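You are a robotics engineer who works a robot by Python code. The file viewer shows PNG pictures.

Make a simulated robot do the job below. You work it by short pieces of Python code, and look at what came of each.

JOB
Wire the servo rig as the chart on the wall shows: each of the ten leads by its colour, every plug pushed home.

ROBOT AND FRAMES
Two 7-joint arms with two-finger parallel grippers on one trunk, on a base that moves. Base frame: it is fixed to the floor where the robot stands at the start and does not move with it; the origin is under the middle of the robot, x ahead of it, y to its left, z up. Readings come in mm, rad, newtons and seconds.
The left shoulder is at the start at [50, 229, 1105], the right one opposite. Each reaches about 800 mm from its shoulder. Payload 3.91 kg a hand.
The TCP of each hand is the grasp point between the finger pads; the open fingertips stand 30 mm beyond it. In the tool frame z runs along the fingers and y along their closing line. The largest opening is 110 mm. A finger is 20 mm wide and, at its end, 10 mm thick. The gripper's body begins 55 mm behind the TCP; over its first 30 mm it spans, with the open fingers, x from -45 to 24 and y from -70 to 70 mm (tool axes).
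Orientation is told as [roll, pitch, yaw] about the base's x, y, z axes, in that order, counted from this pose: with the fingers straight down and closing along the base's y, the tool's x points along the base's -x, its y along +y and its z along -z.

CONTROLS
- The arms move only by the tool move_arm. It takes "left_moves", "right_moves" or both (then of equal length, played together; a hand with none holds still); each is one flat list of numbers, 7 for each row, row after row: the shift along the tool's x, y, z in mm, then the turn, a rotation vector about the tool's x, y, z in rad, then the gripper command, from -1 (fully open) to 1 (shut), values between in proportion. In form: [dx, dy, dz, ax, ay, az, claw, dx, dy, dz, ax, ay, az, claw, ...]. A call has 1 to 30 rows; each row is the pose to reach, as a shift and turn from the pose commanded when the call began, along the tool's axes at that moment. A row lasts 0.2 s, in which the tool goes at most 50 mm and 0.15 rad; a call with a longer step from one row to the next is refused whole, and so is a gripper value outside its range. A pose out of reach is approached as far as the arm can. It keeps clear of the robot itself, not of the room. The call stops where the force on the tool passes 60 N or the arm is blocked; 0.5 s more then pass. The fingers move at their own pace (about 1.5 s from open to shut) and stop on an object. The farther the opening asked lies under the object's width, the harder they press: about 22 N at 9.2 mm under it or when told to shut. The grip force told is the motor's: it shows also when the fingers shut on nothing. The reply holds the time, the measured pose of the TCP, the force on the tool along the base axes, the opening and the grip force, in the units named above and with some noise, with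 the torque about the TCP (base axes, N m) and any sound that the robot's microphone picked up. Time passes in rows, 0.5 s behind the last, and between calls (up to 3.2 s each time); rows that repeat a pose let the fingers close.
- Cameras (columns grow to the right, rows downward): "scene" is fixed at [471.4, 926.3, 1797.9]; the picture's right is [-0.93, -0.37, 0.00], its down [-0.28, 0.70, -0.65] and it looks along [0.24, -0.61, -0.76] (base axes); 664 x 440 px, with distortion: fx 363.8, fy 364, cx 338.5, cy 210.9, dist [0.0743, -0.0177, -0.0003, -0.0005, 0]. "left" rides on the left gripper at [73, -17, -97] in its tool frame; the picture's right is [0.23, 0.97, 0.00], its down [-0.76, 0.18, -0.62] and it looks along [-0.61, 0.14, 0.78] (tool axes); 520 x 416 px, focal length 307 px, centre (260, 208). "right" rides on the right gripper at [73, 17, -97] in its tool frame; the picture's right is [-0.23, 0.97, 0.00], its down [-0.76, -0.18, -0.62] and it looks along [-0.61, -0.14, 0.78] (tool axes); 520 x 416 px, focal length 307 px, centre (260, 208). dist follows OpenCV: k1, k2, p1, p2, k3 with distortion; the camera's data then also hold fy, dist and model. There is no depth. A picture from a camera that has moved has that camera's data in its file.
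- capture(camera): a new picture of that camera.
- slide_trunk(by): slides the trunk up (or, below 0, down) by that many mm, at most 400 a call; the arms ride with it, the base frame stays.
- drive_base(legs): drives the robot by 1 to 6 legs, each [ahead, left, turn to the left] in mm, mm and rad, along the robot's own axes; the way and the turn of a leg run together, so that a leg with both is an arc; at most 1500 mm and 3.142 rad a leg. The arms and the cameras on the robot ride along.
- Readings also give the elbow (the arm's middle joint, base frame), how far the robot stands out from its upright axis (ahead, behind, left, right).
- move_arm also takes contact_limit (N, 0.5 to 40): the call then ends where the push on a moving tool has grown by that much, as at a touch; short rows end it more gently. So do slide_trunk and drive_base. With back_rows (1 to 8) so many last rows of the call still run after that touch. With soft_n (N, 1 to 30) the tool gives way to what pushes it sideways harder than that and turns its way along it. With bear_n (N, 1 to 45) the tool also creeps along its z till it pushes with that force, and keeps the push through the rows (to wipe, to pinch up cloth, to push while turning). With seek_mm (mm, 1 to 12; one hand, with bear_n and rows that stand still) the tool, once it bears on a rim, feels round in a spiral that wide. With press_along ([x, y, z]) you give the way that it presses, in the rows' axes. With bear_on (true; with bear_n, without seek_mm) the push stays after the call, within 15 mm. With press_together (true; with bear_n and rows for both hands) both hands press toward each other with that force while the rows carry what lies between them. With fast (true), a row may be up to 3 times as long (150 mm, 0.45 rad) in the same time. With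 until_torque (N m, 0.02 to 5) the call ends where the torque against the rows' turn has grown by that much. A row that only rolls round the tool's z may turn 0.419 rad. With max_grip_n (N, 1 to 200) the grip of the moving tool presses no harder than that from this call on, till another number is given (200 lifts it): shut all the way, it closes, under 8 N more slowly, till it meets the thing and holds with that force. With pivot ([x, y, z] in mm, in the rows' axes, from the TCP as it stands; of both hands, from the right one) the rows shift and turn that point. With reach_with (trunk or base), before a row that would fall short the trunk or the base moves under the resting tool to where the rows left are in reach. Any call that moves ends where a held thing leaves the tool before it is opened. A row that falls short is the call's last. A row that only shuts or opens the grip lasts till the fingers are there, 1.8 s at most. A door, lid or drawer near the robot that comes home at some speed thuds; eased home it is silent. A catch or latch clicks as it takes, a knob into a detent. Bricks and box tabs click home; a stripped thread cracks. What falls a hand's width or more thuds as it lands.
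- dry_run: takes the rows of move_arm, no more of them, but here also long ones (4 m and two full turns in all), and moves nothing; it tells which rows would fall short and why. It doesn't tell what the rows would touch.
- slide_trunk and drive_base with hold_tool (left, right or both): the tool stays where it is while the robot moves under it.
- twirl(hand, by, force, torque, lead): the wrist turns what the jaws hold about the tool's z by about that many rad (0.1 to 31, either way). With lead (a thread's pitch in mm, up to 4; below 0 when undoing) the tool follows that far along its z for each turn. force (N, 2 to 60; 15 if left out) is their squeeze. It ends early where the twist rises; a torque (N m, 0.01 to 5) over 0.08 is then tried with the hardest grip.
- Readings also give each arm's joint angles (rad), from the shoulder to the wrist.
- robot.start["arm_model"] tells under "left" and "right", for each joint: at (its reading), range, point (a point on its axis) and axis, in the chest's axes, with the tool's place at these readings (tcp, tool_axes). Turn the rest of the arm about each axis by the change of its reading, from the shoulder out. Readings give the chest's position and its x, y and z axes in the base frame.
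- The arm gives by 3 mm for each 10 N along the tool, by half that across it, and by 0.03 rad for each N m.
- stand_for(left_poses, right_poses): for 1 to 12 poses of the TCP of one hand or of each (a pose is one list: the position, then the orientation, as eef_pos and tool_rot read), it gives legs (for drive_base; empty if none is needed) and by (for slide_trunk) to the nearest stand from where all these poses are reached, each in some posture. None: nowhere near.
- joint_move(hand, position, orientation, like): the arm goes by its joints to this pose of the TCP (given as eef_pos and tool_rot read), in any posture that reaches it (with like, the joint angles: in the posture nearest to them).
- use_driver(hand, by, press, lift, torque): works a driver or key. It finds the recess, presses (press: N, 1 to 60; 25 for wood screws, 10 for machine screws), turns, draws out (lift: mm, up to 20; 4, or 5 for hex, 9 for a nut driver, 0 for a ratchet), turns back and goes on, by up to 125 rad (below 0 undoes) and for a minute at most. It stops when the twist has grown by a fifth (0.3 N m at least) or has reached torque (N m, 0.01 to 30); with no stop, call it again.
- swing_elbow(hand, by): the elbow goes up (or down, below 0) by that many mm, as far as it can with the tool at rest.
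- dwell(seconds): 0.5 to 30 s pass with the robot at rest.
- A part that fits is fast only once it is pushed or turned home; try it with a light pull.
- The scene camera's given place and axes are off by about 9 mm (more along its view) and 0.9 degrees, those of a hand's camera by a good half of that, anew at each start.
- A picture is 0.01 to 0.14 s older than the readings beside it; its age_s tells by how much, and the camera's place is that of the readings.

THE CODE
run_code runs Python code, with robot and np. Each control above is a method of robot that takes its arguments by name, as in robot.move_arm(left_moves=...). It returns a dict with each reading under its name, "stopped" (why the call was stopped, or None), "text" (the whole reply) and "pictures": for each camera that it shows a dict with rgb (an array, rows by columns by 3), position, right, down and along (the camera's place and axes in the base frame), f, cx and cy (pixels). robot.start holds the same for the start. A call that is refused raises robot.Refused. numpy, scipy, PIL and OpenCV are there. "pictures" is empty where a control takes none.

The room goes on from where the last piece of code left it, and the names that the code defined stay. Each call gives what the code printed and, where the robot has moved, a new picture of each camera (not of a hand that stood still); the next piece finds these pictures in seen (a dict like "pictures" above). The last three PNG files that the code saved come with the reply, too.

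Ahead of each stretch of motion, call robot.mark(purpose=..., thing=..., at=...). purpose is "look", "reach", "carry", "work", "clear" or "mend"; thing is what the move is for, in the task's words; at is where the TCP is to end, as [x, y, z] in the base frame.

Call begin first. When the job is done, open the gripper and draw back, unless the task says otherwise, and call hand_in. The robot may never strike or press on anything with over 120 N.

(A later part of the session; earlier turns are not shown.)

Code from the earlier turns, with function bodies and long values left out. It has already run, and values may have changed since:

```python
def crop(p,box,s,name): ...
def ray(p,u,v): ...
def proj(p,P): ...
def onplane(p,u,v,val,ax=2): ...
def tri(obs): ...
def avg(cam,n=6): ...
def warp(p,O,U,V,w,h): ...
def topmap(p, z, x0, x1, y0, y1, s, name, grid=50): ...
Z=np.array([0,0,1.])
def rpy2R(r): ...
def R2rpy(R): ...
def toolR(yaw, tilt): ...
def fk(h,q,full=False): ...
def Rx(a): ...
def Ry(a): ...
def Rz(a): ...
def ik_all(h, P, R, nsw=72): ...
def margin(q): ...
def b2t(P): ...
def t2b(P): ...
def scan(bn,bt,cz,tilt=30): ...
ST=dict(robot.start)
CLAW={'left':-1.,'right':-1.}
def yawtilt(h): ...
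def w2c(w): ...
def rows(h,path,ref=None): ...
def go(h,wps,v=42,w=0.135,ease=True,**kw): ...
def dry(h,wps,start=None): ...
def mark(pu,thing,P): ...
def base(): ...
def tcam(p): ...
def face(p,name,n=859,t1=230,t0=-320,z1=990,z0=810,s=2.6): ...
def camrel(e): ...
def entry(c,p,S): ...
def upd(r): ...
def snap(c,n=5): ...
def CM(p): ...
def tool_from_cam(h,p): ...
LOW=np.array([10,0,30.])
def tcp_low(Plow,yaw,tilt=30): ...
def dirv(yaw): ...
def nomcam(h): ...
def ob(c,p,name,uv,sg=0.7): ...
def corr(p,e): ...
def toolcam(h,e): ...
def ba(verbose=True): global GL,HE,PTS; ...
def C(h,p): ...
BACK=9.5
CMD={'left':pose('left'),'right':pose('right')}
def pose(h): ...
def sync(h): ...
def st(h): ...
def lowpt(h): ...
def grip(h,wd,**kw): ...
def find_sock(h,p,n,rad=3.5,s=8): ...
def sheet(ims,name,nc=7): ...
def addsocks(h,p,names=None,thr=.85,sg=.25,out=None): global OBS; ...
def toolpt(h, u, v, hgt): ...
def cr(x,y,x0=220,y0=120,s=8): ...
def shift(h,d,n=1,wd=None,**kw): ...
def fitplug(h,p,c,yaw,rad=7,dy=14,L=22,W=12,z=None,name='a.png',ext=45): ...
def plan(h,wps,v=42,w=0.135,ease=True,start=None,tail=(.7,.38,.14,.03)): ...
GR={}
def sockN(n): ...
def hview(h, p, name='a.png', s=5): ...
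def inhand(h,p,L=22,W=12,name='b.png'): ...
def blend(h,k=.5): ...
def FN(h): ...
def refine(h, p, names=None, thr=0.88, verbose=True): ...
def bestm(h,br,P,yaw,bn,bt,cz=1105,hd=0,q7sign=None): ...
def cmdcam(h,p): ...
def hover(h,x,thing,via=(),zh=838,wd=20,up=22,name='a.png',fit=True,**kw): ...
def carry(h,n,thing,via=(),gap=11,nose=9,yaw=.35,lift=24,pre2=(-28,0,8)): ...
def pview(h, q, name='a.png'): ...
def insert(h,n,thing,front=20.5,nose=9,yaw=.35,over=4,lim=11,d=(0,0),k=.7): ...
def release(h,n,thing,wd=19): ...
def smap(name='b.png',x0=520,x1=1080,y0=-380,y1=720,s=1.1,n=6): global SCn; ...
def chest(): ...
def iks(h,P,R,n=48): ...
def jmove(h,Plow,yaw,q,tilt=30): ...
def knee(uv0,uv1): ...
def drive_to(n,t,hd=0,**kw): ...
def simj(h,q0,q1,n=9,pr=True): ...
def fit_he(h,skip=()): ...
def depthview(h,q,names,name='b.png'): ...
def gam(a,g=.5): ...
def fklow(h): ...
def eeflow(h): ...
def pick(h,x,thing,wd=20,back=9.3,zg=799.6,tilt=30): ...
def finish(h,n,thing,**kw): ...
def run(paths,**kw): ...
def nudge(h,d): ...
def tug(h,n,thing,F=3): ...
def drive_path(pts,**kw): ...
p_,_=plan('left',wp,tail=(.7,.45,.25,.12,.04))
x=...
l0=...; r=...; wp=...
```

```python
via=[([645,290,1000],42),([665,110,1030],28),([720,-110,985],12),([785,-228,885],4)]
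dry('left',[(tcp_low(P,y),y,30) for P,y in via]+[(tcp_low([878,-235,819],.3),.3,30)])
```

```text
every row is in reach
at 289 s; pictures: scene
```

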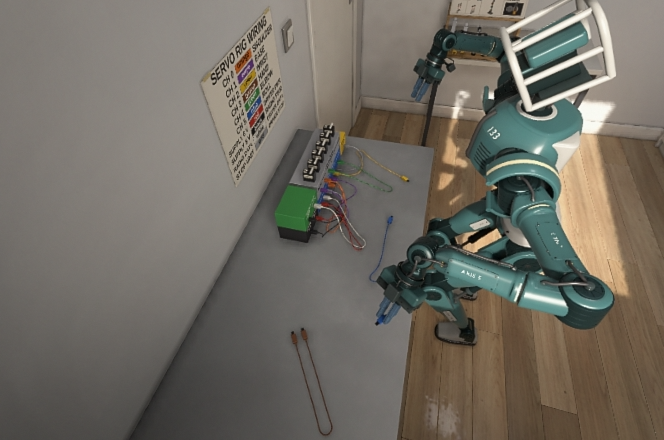

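```python
carry('left','CH5','blue lead plug to CH 5',via=via,lift=0,nose=9,pre2=(-24,-2,14))
Rp=snap('right',8); topmap(C('right',Rp),806,540,900,-330,260,1.8,'b.png',grid=50)
```

```text
left low [ 857.11 -236.02  817.86] err [ 0.14 -0.86 -1.31] yaw 0.3 tilt 29.9 roll 0.1 w 12.0 gf 22.6 F [0.9 0.1 1.2] q [1.49, -0.23, -1.82, 0.96, 1.12, -1.18, 1.36] t 294.5
refine ['CH3'] d [-0.61  1.83 -0.19] rms 0.11
true low [ 856.49 -233.97  817.75] cmd [ 857.   -235.21  819.18]
at 297 s; pictures: scene, left, a.png, b.png
```

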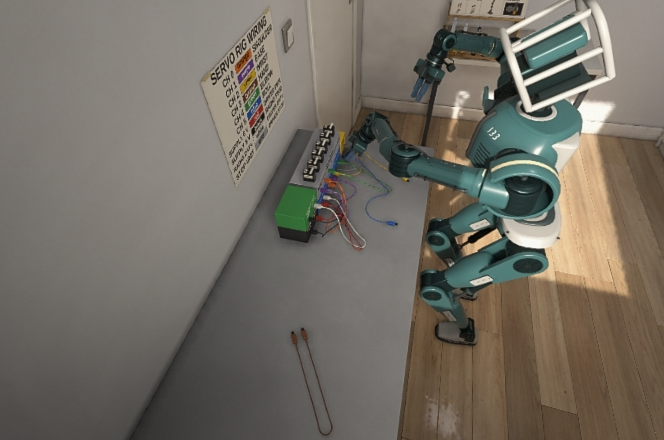

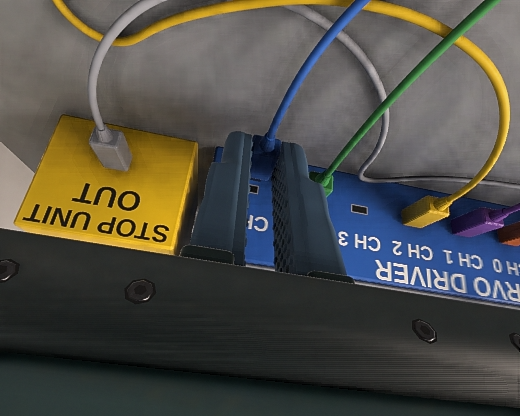

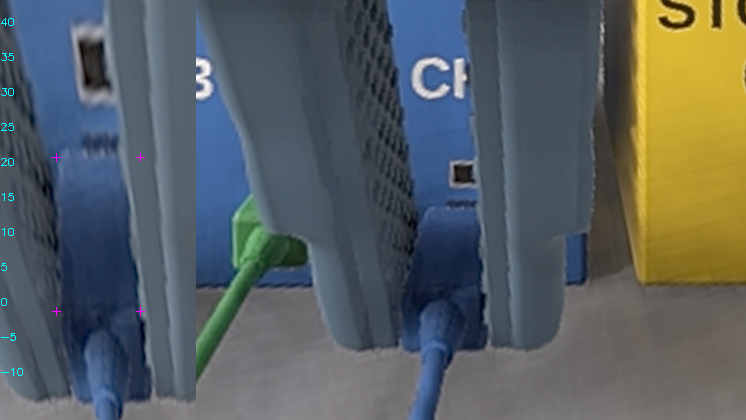

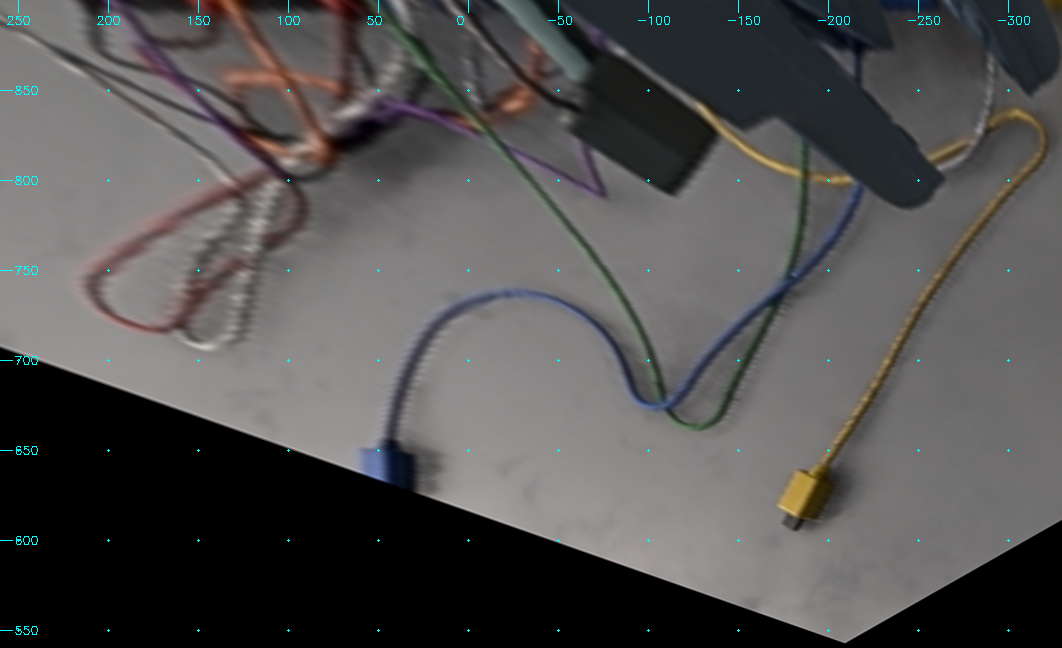

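```python
nudge('left',[0,-.4,0]); PRE_CH5=GR['left_preraw']
ok=finish('left','CH5','blue lead plug',front=21,over=4.6)
```

```text
left low [ 876.31 -235.33  818.99] err [-2.21 -0.39 -0.11] yaw 0.5 tilt 29.3 roll 0.3 w 12.0 gf 22.3 F [-7.1  2.4 -1.5] q [1.47, -0.28, -1.8, 0.81, 1.14, -1.16, 1.25] t 299.6
refine ['CH3'] d [-0.62  0.91 -0.46] rms 0.11
home expected [ 874.3  -235.14  819.18] true-home [ 1.37  0.76 -0.67]
NO SNAP
at 300 s; pictures: scene, left, a.png
```

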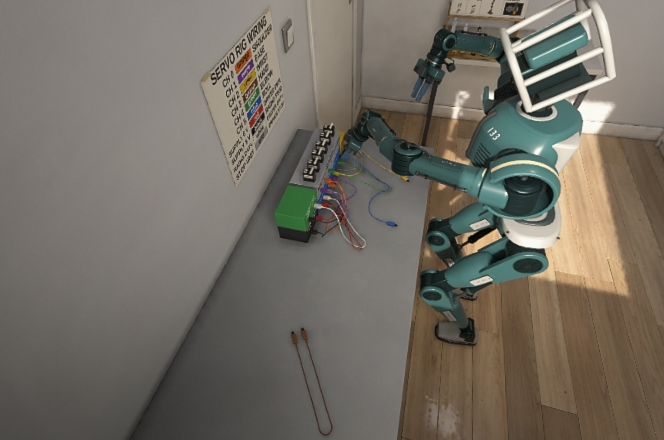

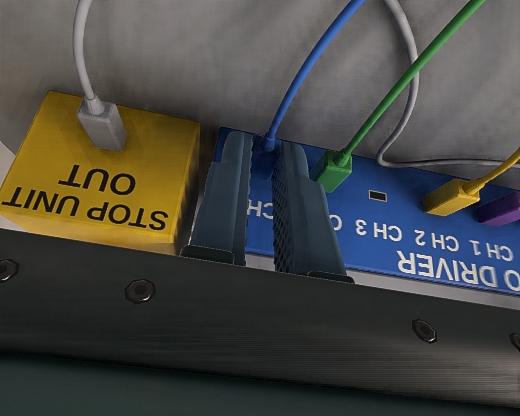

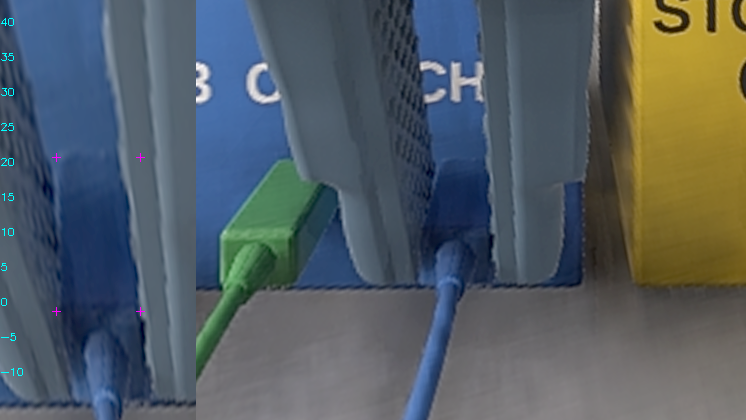

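```python
P,R=CMD['left']; q0=fklow('left')
r=run({'left':[(P+dirv(.35)*d+np.array([0,.7,-.4]),R,1.) for d in (1.3,2.6,2.6,2.6)]}); st('left'); print(fklow('left')-q0)
if 'snap' in r['text']:
    f=tug('left','CH5','blue lead plug',F=3.5)
    if f>1.2: release('left','CH5','blue lead plug')
```

```text
>> ['heard: snap']
left low [ 877.05 -235.68  819.79] err [-4.08 -1.44  1.09] yaw 0.4 tilt 29.3 roll 0.3 w 12.0 gf 22.1 F [-11.1   4.    1.3] q [1.47, -0.28, -1.79, 0.79, 1.15, -1.16, 1.24] t 300.5
[ 2.66  0.88 -1.17]
pull 1.6 N moved [ 0.  -0.8  0.6]
left low [ 877.5  -234.76  818.75] err [ 0.28 -0.41 -0.03] yaw 0.5 tilt 30.0 roll 0.1 w 18.7 gf 0.0 F [-0.1 -0.1 -0.1] q [1.47, -0.27, -1.8, 0.82, 1.13, -1.16, 1.26] t 302.1
refine ['CH3'] d [-0.38  0.11 -0.6 ] rms 0.08
at 302 s; pictures: scene, left
```

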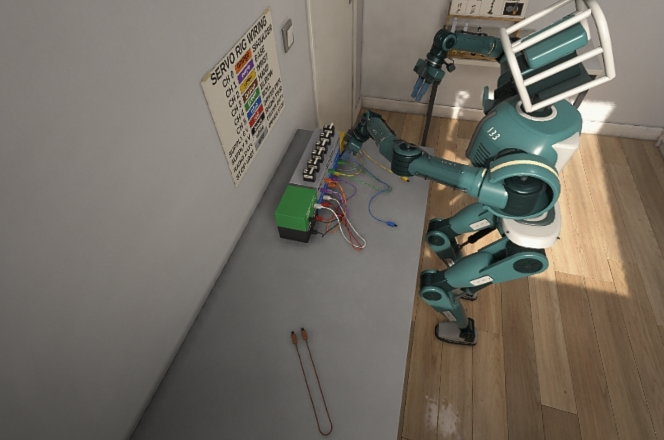

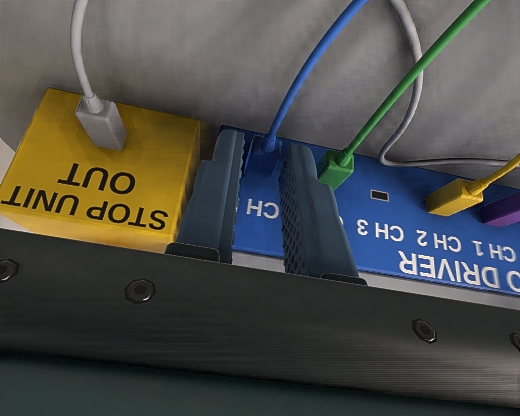

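```python
l0=CMD['left'][0]+CMD['left'][1]@LOW
wp=[(tcp_low(l0+[-8,0,26],0),0,30),(tcp_low([790,-200,935],-4),-4,30),(tcp_low([745,100,950],-25),-25,30),(tcp_low([765,350,900],-45),-45,30,20)]
mark('clear','blue lead plug',wp[-1][0]); r=go('left',wp)
if not r['stopped']:
    mark('reach','brown lead plug',tcp_low([765,400,900],-45)); r=drive_path([(278,-60,0)])
    if not r['stopped']:
        x=hover('left',[806.2,492,-52],'brown lead plug',up=0,name='b.png',ext=45)
```

```text
left low [766.05 349.24 901.31] err [ 0.91 -0.62  1.26] yaw -45.2 tilt 30.4 roll 0.0 w 18.7 gf 0.0 F [-0.  -1.  -0.5] q [1.57, 1.43, -1.64, 1.5, 1.96, -1.13, -0.83] t 306.6
chest [ 277.14  -58.78 1114.8 ] hd 0.0 None
left low [800.45 500.76 837.89] err [ 0.21  1.19 -0.09] yaw -51.7 tilt 29.7 roll -0.1 w 18.7 gf 0.1 F [ 0.3  1.  -0.3] q [1.39, 1.13, -1.6, 0.73, 2.19, -1.29, -1.44] t 309.7
plug [806.4  493.8  -53.52] score 2.83
at 310 s; pictures: scene, right, left, b.png
```

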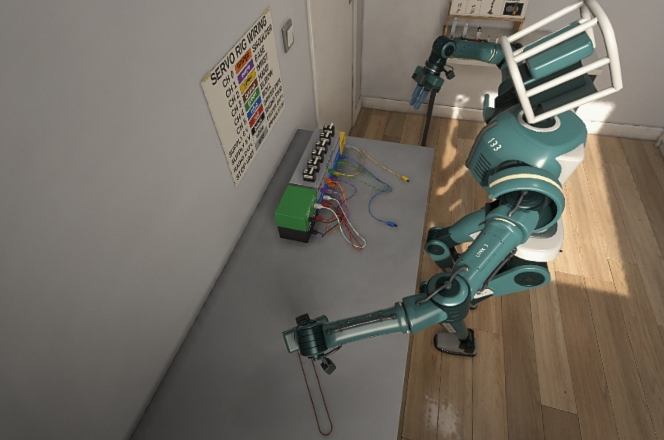

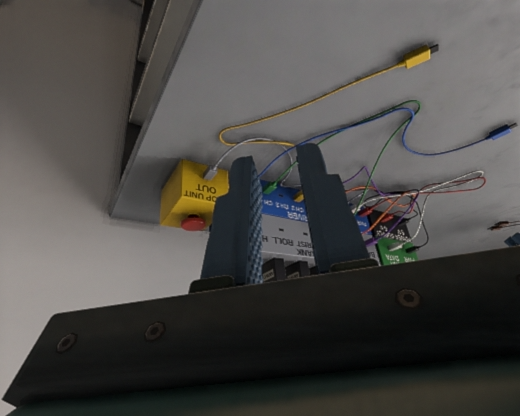

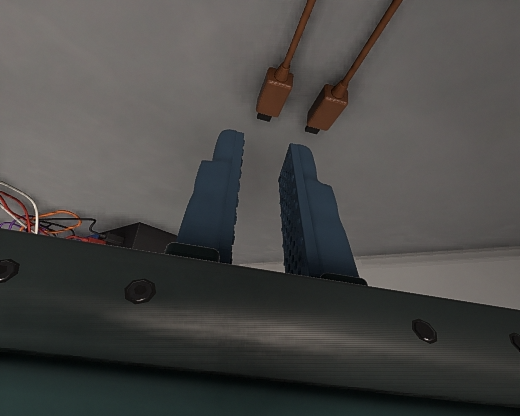

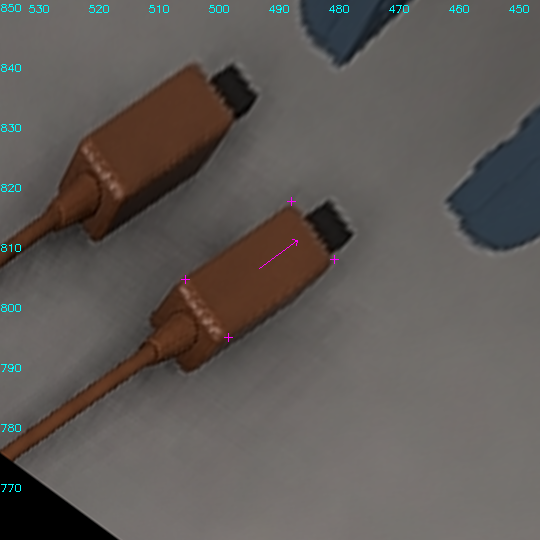

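```python
lane=[(tcp_low([700,490,900],-62),-62,30),(tcp_low([570,400,1040],-80),-80,30),(tcp_low([565,200,1085],-90),-90,30),(tcp_low([575,-20,1085],-85),-85,30)]
dry('left',lane+[(tcp_low([600,-170,1070],-70),-70,30),(tcp_low([760,-169,920],-15),-15,30),(tcp_low([878,-169,819],0),0,30)])
if pick('left',x,'brown lead plug') and GR['left']['w']<13:
    l0=CMD['left'][0]+CMD['left'][1]@LOW
    wp=[(tcp_low(l0+[-2,0,22],-55),-55,30)]+lane
    t=robot.dry_run(left_moves=rows('left',plan('left',wp)[0][:30]))['text']; print(t)
    if t.startswith('every'):
        mark('carry','brown lead plug to CH 3',tcp_low([856,-169,819],0)); r=go('left',wp)
        smap(x0=520,x1=950,y0=-150,y1=700,s=1.3)
```

```text
every row is in reach
left low [801.   501.21 800.25] err [-0.   -0.15  0.65] yaw -53.5 tilt 30.0 roll 0.3 w 18.7 gf 0.1 F [ 0.2 -0.3  1.8] q [1.28, 1.07, -1.56, 0.61, 2.23, -1.27, -1.56] t 311.0
grasp z 800.2 (800.5) fz 2.1 w 11.8
every row is in reach
left low [ 573.38  -20.49 1085.17] err [-1.69 -0.35  0.14] yaw -85.3 tilt 30.3 roll 0.2 w 11.8 gf 21.7 F [-0.5  0.4  0.4] q [1.93, 0.77, -1.3, 2.24, 2.07, -1.27, 0.09] t 316.6
at 318 s; pictures: scene, left, b.png
```

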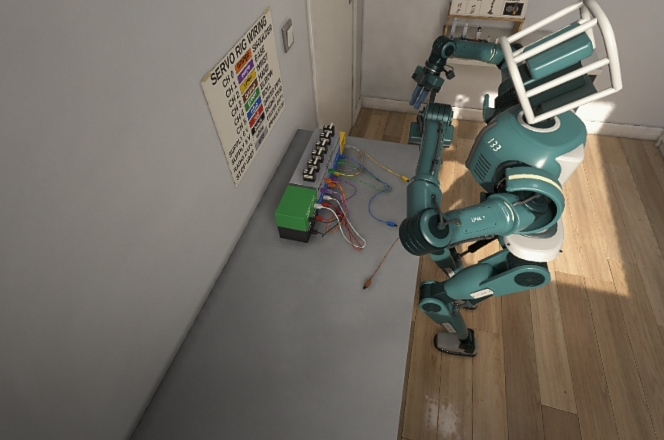

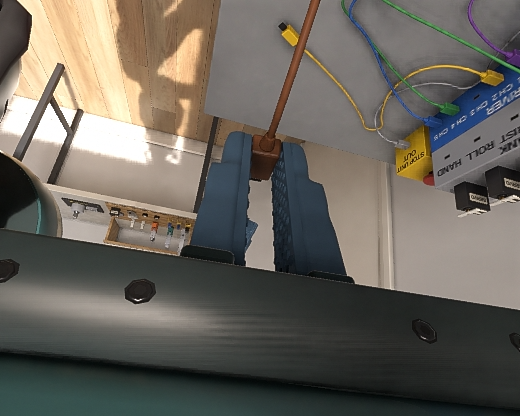

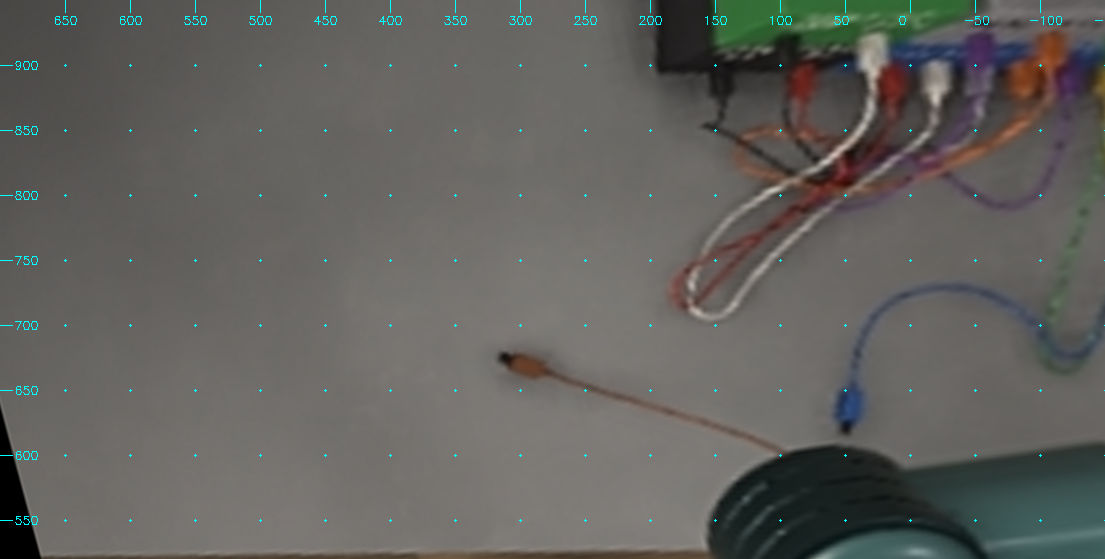

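```python
carry('left','CH3','brown lead plug to CH 3',via=[([595,-165,1075],-68),([700,-178,1025],-35),([795,-172,890],-8)],lift=0,nose=9,pre2=(-22,0,16))
Rp=snap('right',8); topmap(C('right',Rp),806,540,900,-330,260,1.8,'b.png',grid=50)
```

```text
left low [ 856.86 -169.12  819.49] err [0.37 0.21 0.46] yaw 0.3 tilt 29.8 roll 0.1 w 11.8 gf 22.3 F [ 0.  -0.4 -1. ] q [1.62, -0.24, -2.05, 1.0, 1.34, -1.04, 1.42] t 321.5
no sockets
true low [ 856.86 -169.12  819.49] cmd [ 856.63 -169.4   819.06]
at 321 s; pictures: scene, left, a.png, b.png
```

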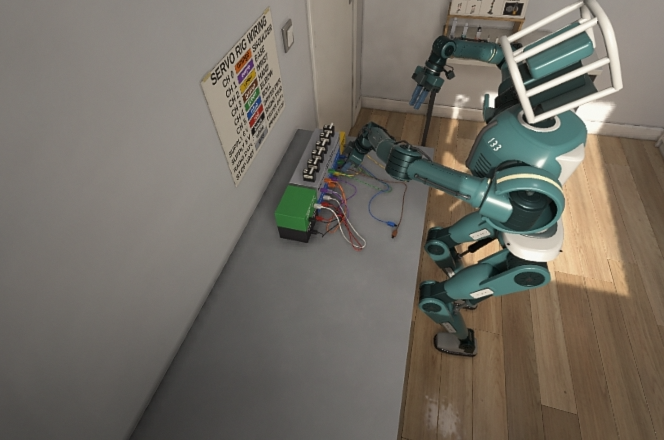

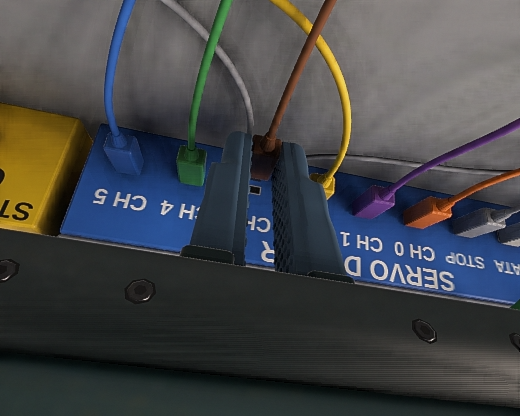

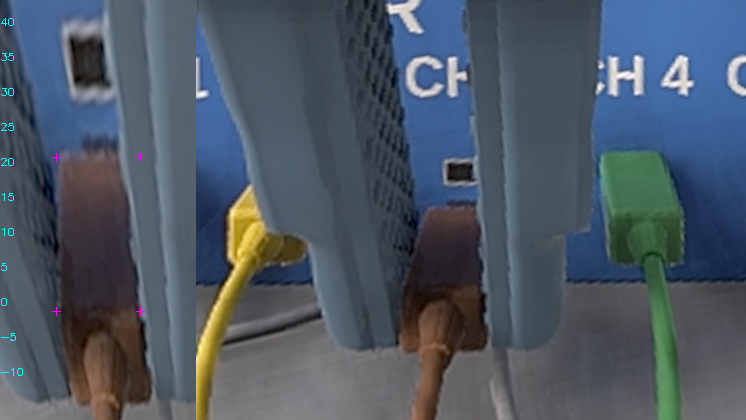

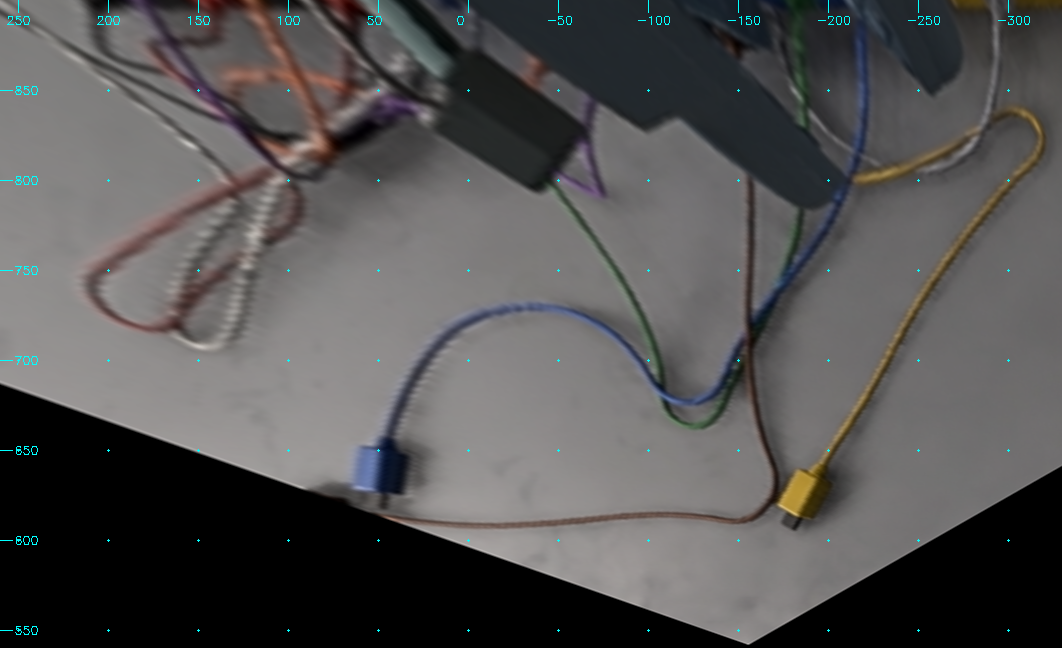

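```python
nudge('left',[0,-.5,-2.3])
ok=finish('left','CH3','brown lead plug',front=21,over=6,lim=14)
smap(x0=520,x1=800,y0=-250,y1=220,s=2.4)
```

```text
left low [ 876.48 -169.28  819.81] err [-3.23  0.03  0.8 ] yaw 0.4 tilt 29.6 roll -0.0 w 11.8 gf 22.7 F [-8.   2.6 -0.6] q [1.59, -0.26, -2.03, 0.88, 1.36, -1.04, 1.32] t 323.6
no sockets
home expected [ 873.93 -169.33  819.06] true-home [2.55 0.06 0.75]
NO SNAP
at 324 s; pictures: scene, left, a.png, b.png
```

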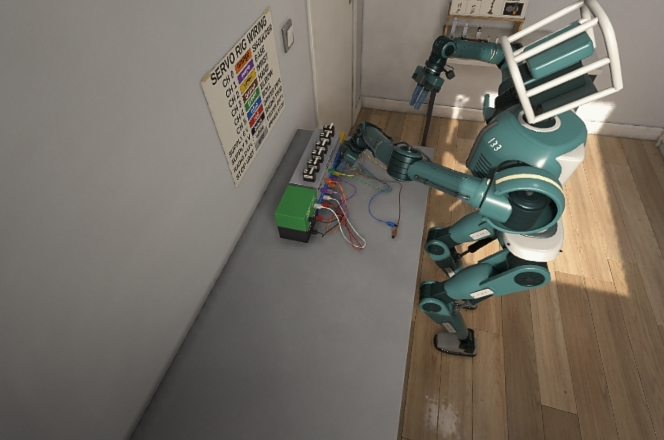

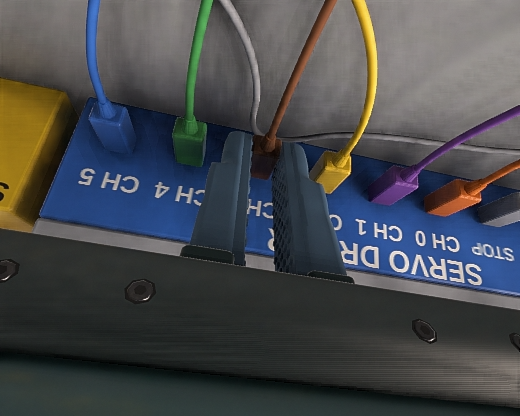

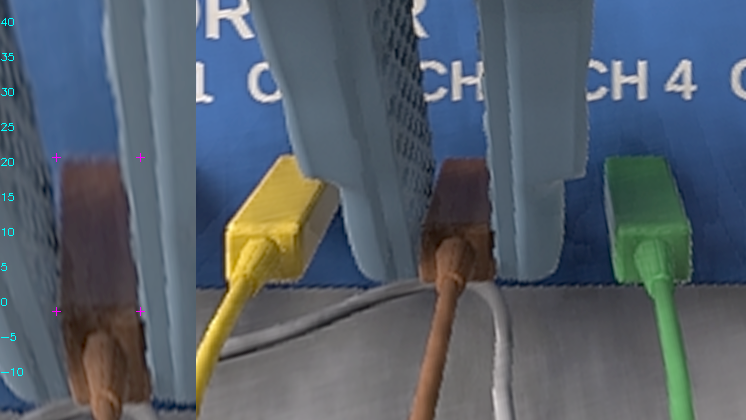

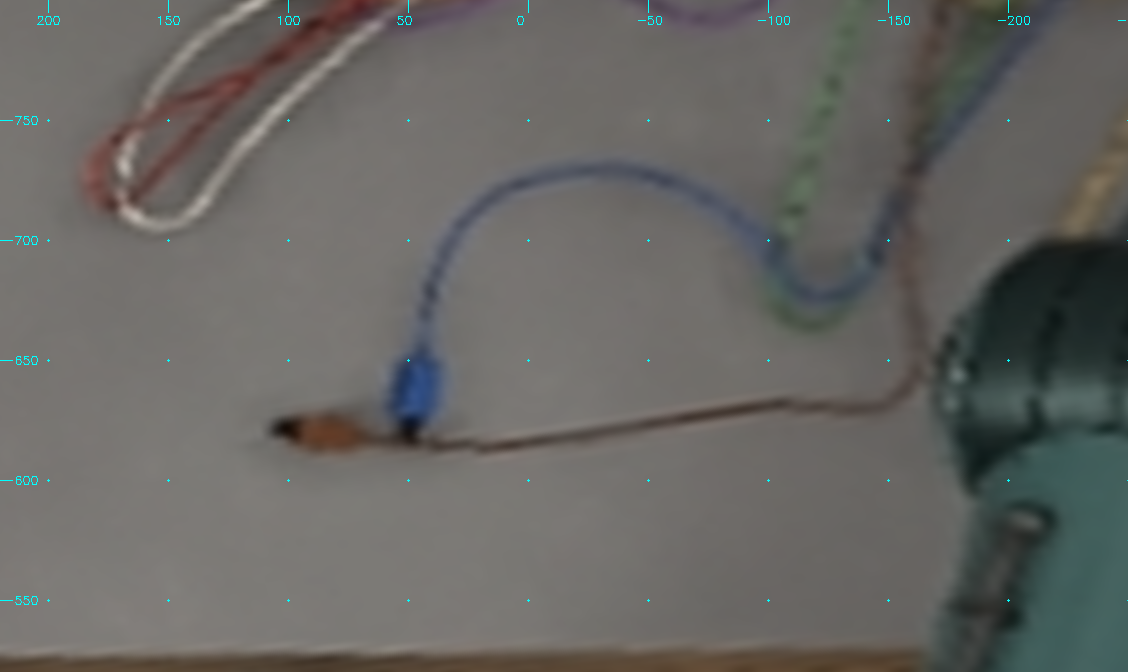

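```python
P,R=CMD['left']; q0=fklow('left')
r=run({'left':[(P+dirv(.35)*d+np.array([0,.4,-.1]),R,1.) for d in (1.3,2.6,2.6,2.6)]}); st('left'); print(fklow('left')-q0)
if 'snap' in r['text']:
    f=tug('left','CH3','brown lead plug',F=3.5)
    if f>1.2: release('left','CH3','brown lead plug')
```

```text
>> ['heard: snap']
left low [ 877.39 -168.5   819.52] err [-4.9   0.4   0.61] yaw 0.3 tilt 29.6 roll -0.0 w 11.8 gf 22.4 F [-9.8  3.7 -0.7] q [1.58, -0.26, -2.03, 0.87, 1.36, -1.03, 1.31] t 324.5
[ 0.05 -0.92 -1.26]
pull 0.3 N moved [1.2 0.5 0.7]
at 325 s; pictures: scene
```

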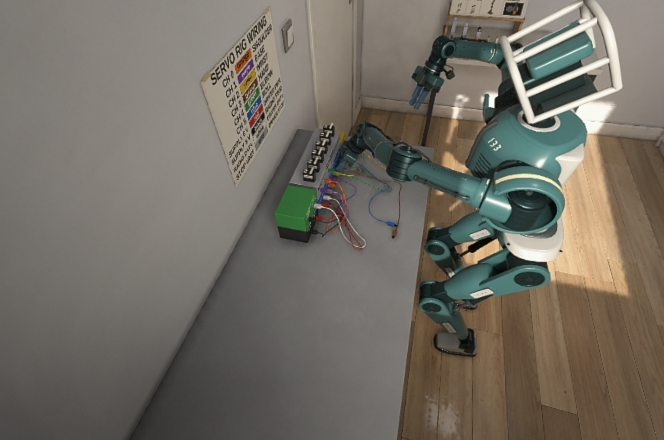

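```python
P,R=CMD['left']; r=run({'left':[(P-dirv(.35)*1.0,R,1.)]*3}); f=FN('left')[0]; print('pull',f)
if f>1.2:
    release('left','CH3','brown lead plug')
    l0=CMD['left'][0]+CMD['left'][1]@LOW
    pl,_=plan('left',[(tcp_low(l0+[-8,0,26],0),0,30),(tcp_low([795,-150,950],-4),-4,30),(tcp_low([730,130,1020],-30),-30,30),(tcp_low([690,400,1010],-55),-55,30,60)])
    xb=[620,84,86]; low=np.array([xb[0],xb[1],0])-dirv(xb[2])*BACK
    pr,_=plan('right',[(tcp_low([615,-160,930],65),65,30,20),(tcp_low(low+Z*842,xb[2]),xb[2],30,20)])
    wait=max(9,len(pl)-len(pr)+3); P,R=CMD['right']; pr=[(P,R,CLAW['right'])]*wait+pr
    n=max(len(pl),len(pr)); pl2=pl+[pl[-1]]*(n-len(pl)); print(n,len(pl),min(np.linalg.norm(a[0]-b[0]) for a,b in zip(pl2,pr)))
    t=robot.dry_run(left_moves=rows('left',pl2[:30]),right_moves=rows('right',pr[:30]))['text']; print(t)
    if t.startswith('every'):
        mark('reach','brown lead, second plug',pr[-1][0]); r=run({'left':pl,'right':pr}); st('left'); st('right')
        blend('right',.4); p=cmdcam('right',snap('right',6)); GR['right_hov']=p
        x=fitplug('right',p,xb[:2],xb[2],name='b.png',ext=55,rad=9,dy=20)
```

```text
pull 2.190686755876814
left low [ 875.97 -168.27  819.85] err [-1.81  0.76  0.88] yaw 0.3 tilt 30.2 roll -0.2 w 18.8 gf 0.1 F [ 0.1 -0.2 -0.2] q [1.59, -0.26, -2.03, 0.9, 1.35, -1.03, 1.33] t 326.8
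no sockets
24 21 293.77792116482476
every row is in reach
left low [ 690.7   400.47 1010.73] err [0.67 0.59 0.7 ] yaw -54.9 tilt 30.2 roll -0.1 w 59.6 gf 0.2 F [-1.   0.3 -0.5] q [2.0, 1.58, -1.71, 1.64, 1.99, -1.53, -0.85] t 332.1
right low [618.84  74.42 842.  ] err [-0.53 -0.08  0.  ] yaw 86.2 tilt 30.0 roll -0.1 w 18.9 gf 0.1 F [-0.4 -0.2 -0.7] q [1.69, 0.12, -1.93, 1.88, 1.41, -0.7, 0.34] t 332.1
plug [619.2   83.4   82.75] score 2.91
at 332 s; pictures: scene, right, left, b.png
```

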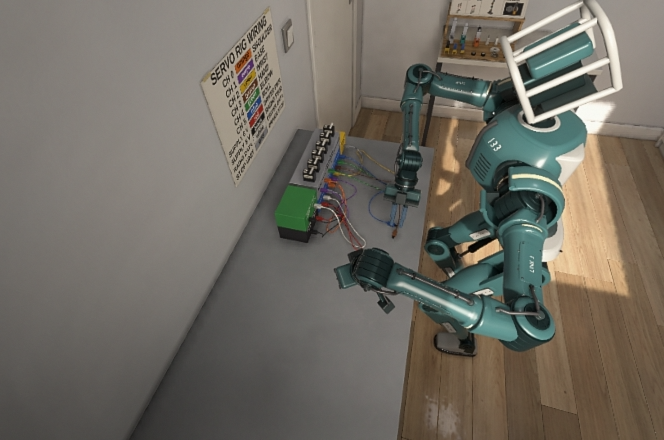

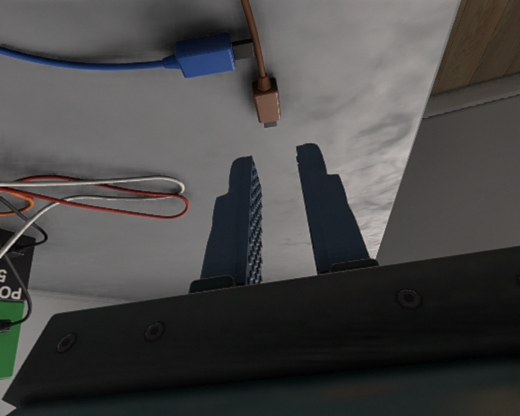

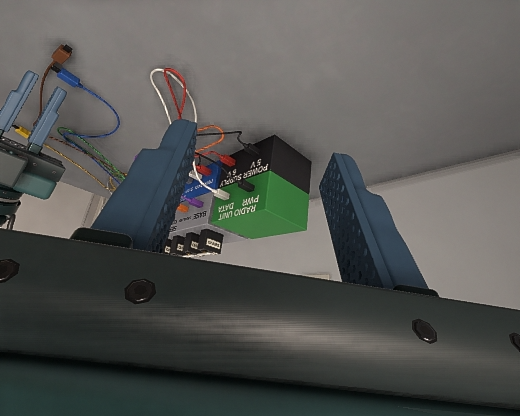

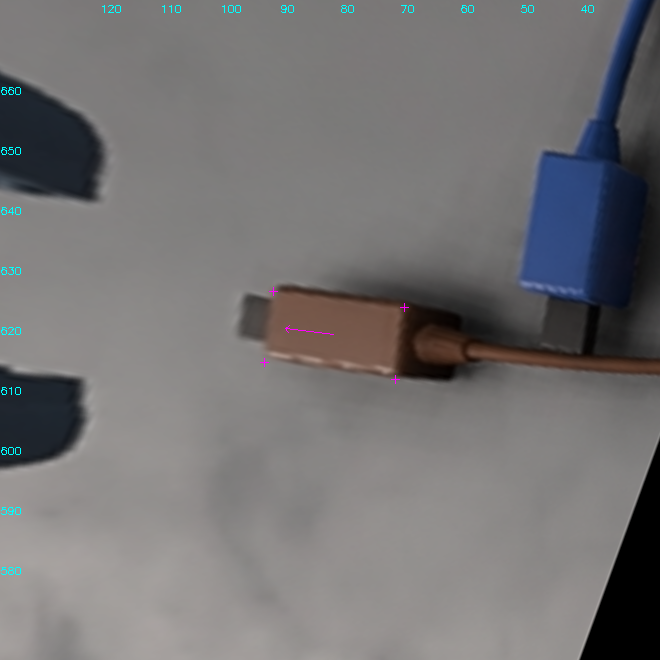

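```python
if pick('right',[620.2,83.0,83.5],'brown lead, second plug') and GR['right']['w']<13:
    l0=CMD['right'][0]+CMD['right'][1]@LOW
    carry('right','HAND','brown lead plug to HAND',via=[(l0+[-9,-2,9],83),(l0+[-10,-14,40],79),([665,-60,915],55),([765,-205,915],18)],lift=0,nose=9,pre2=(-25,1,7))
    smap(x0=520,x1=900,y0=-350,y1=220,s=1.8)
```

```text
right low [617.58  72.8  800.52] err [-1.57 -1.01  0.91] yaw 83.3 tilt 30.1 roll 0.0 w 18.9 gf 0.1 F [-0.3 -0.6  1.5] q [1.62, 0.09, -2.0, 1.85, 1.25, -0.66, 0.47] t 333.3
grasp z 800.2 (800.6) fz 2.1 w 12.3
right low [ 856.06 -227.87  884.44] err [-0.78  0.46  0.22] yaw 0.3 tilt 29.8 roll 0.0 w 12.2 gf 21.8 F [ 0.8 -0.2  0.1] q [1.83, 0.64, -2.01, 1.7, 1.24, -1.02, 1.2] t 337.4
refine ['WRIST', 'ROLL'] d [-0.31 -1.02 -0.95] rms 0.31
true low [ 855.72 -228.94  883.46] cmd [ 856.97 -228.35  884.24]
at 337 s; pictures: scene, right, a.png, b.png
```

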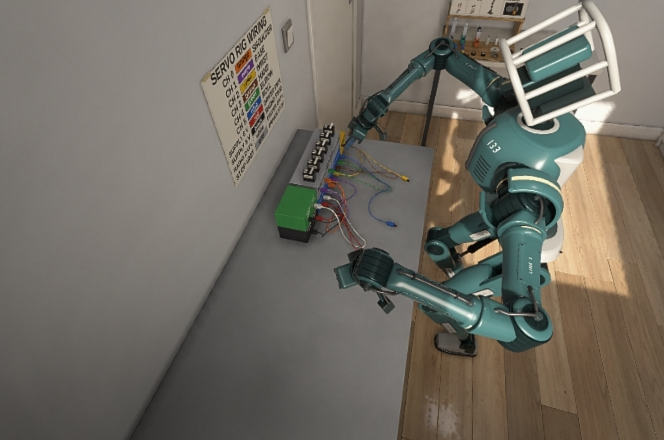

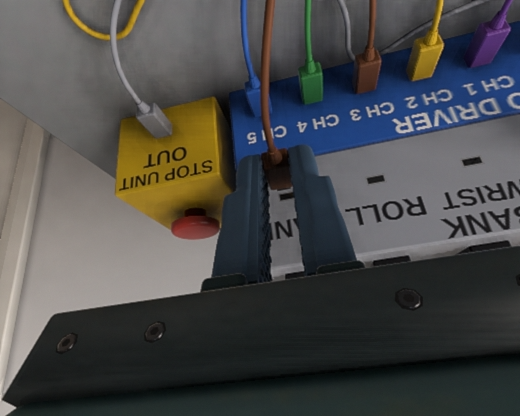

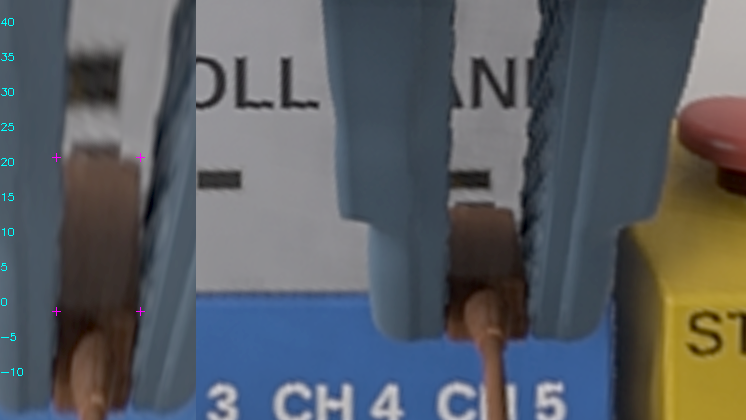

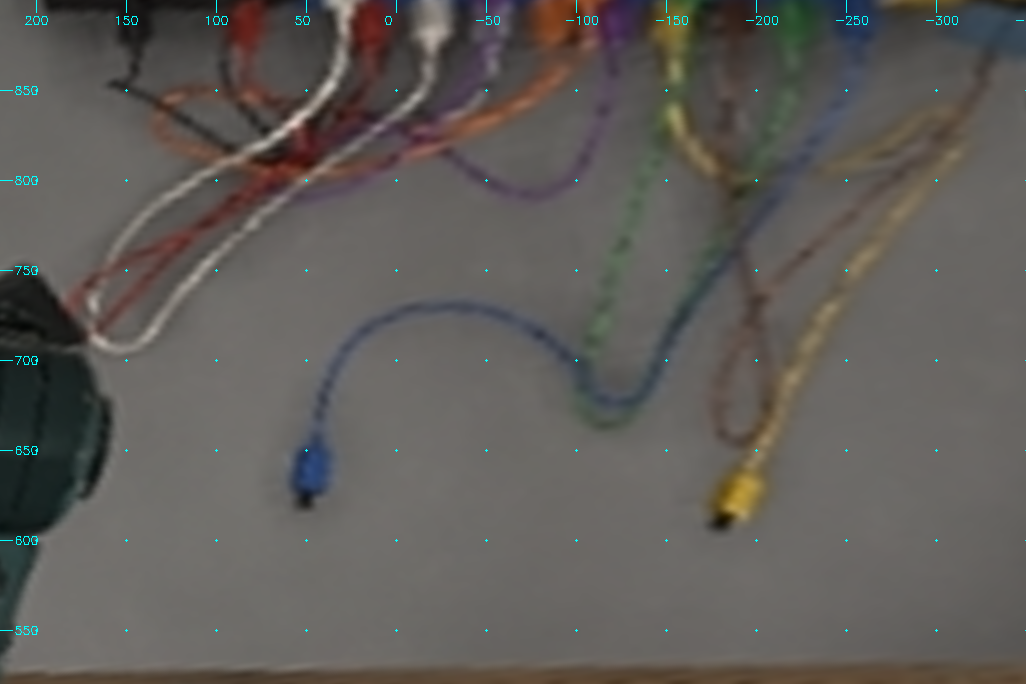

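```python
def finish(h,n,thing,**kw):
    kw.setdefault('over',6.3); kw.setdefault('lim',15)
    ok=insert(h,n,thing+' into '+n,**kw)
    if not ok and not ST['stopped'] and lowpt(h)[0]>GR[h]['home'][0]-2:
        P,R=CMD[h]; r=run({h:[(P+dirv(.35)*d,R,1.) for d in (1.2,2.4,2.4,2.4)]}); st(h); ok='snap' in r['text']
    if not ok: print('NO SNAP'); return False
    f=tug(h,n,thing,F=3.8)
    if f<1.2:
        P,R=CMD[h]; run({h:[(P-dirv(.35)*.9,R,1.)]*3}); f=FN(h)[0]; print('pull again %.1f'%f)
    if f<1.2: print('WEAK PULL'); return False
    release(h,n,thing); return True
PRE_HAND=GR['right_pre']
ok=finish('right','HAND','brown lead plug',front=20.3)
if ok:
    x=hover('right',[638,45,172],'blue lead, second plug',via=[([770,-170,945],35),([690,0,900],130)],name='b.png',ext=35,rad=8,dy=16)
```

```text
>> ['heard: snap']
right low [ 876.74 -226.57  884.24] err [-4.3   1.6   0.04] yaw 0.5 tilt 29.6 roll 0.1 w 12.2 gf 21.9 F [-13.2  -0.6   1.2] q [1.8, 0.6, -1.99, 1.6, 1.28, -1.01, 1.13] t 339.8
refine ['WRIST', 'ROLL'] d [-0.85 -1.45 -0.5 ] rms 0.27
home expected [ 874.97 -228.27  884.24] true-home [ 0.9   0.24 -0.53]
pull 2.5 N moved [-0.9 -1.5  0.2]
right low [ 875.21 -227.53  884.75] err [-0.89  0.71  0.51] yaw 0.4 tilt 30.0 roll 0.0 w 19.2 gf 0.1 F [-0.6 -0.5  0.1] q [1.8, 0.61, -1.99, 1.61, 1.26, -1.01, 1.14] t 341.5
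refine ['WRIST', 'ROLL'] d [ 0.29 -0.62 -0.37] rms 0.08
right low [649.13  41.93 838.  ] err [ 1.86 -1.7  -0.02] yaw 172.0 tilt 30.2 roll 0.1 w 19.2 gf 0.0 F [-0.4  0.1 -0.2] q [1.47, -0.08, -1.68, 1.16, 2.03, -1.54, -1.8] t 347.1
plug [638.4   45.8  168.58] score 2.75
at 347 s; pictures: scene, right, a.png, b.png
```

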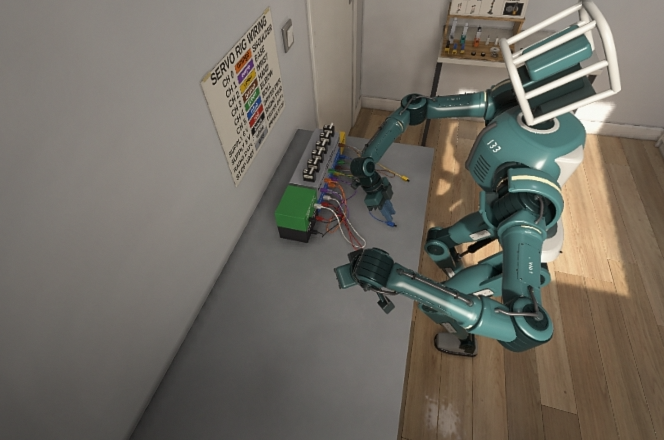

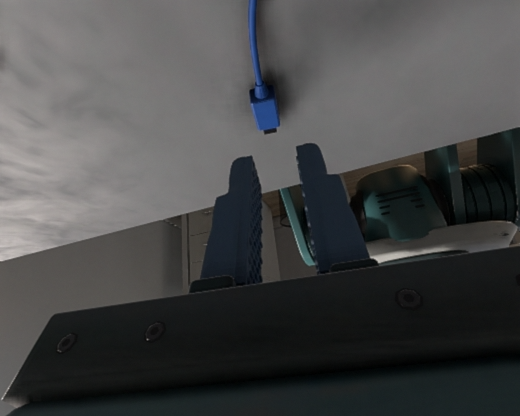

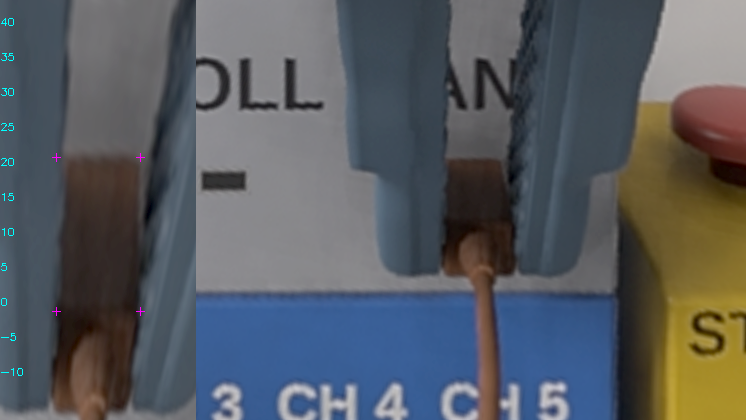

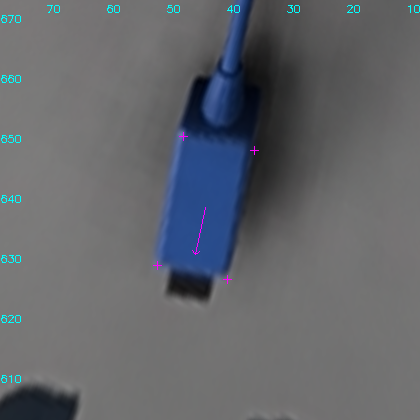

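```python
if pick('right',[639.0,45.4,170],'blue lead, second plug') and GR['right']['w']<13:
    carry('right','ROLL','blue lead plug to ROLL',via=[([685,-55,895],112),([770,-165,918],38)],nose=9,pre2=(-25,1,8))
    smap(x0=520,x1=900,y0=-350,y1=220,s=1.8)
```

```text
right low [648.13  45.22 800.17] err [-0.02  1.37  0.56] yaw 170.0 tilt 30.0 roll -0.1 w 19.3 gf 0.7 F [ 1.5 -0.2  3.7] q [1.4, -0.09, -1.73, 1.12, 1.99, -1.48, -1.82] t 348.4
grasp z 800.2 (800.6) fz 3.2 w 12.1
right low [ 856.44 -177.75  883.57] err [-0.43  0.6  -0.71] yaw 0.5 tilt 30.4 roll 0.1 w 12.0 gf 21.4 F [-0.7 -0.  -0.5] q [1.76, 0.52, -1.93, 1.67, 1.18, -1.09, 1.28] t 354.7
refine ['WRIST'] d [-0.05 -0.47 -0.31] rms 0.07
true low [ 856.37 -178.25  883.24] cmd [ 856.68 -178.4   884.24]
at 355 s; pictures: scene, right, a.png, b.png
```

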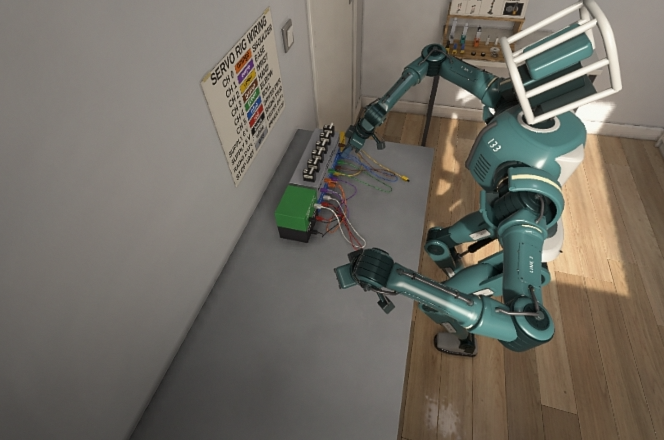

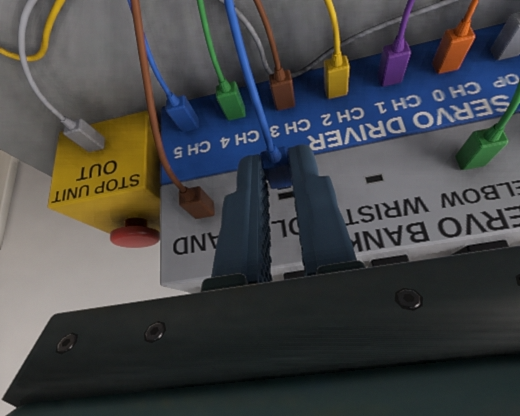

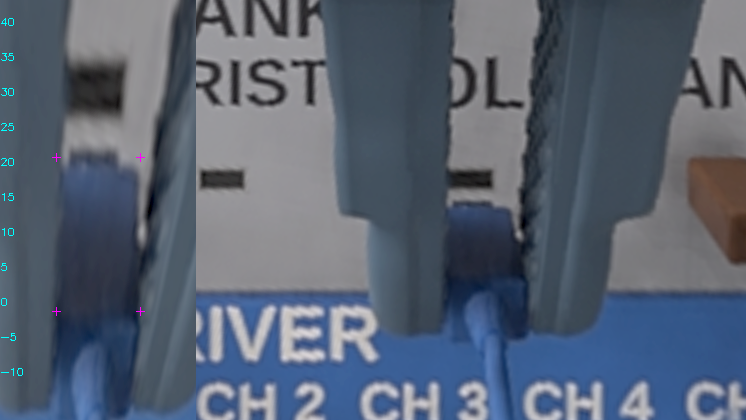

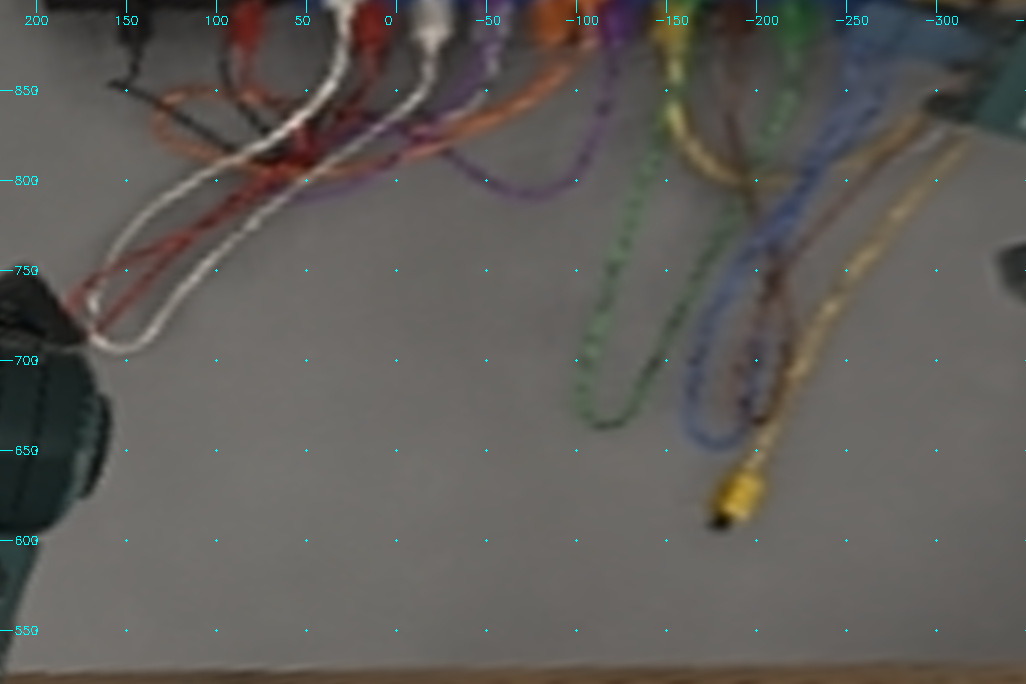

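```python
ok=finish('right','ROLL','blue lead plug',front=19.6,over=5.5)
if ok:
    x=hover('right',[626.5,-188,150.5],'yellow lead, second plug',via=[([770,-175,945],35),([670,-185,900],120)],name='b.png',ext=55,zh=845)
```

```text
>> ['heard: snap']
right low [ 877.52 -177.86  884.31] err [-3.    0.52  0.14] yaw 0.2 tilt 29.3 roll -0.1 w 12.0 gf 22.2 F [-8.8 -1.4  0.2] q [1.74, 0.48, -1.91, 1.55, 1.24, -1.09, 1.2] t 356.8
refine ['WRIST'] d [-0.28  0.04 -0.55] rms 0.07
home expected [ 875.38 -178.32  884.24] true-home [ 1.84  0.49 -0.51]
pull -1.1 N moved [1.5 0.6 0.4]
pull again 2.8
right low [ 875.49 -178.11  885.03] err [-0.97  0.29  0.78] yaw 0.1 tilt 30.1 roll -0.1 w 19.2 gf 0.1 F [-0.2 -0.3  0.9] q [1.74, 0.49, -1.91, 1.57, 1.22, -1.08, 1.22] t 359.1
refine ['WRIST'] d [-0.22 -0.29 -0.59] rms 0.08
right low [ 635.99 -191.46  844.46] err [ 1.24  1.25 -0.54] yaw 150.6 tilt 30.0 roll 0.0 w 19.2 gf 0.1 F [0.6 0.2 0.3] q [1.52, 0.77, -1.74, 1.83, 2.01, -1.4, -1.65] t 364.3
plug [ 623.5  -189.3   149.48] score 3.52
at 364 s; pictures: scene, right, a.png, b.png
```

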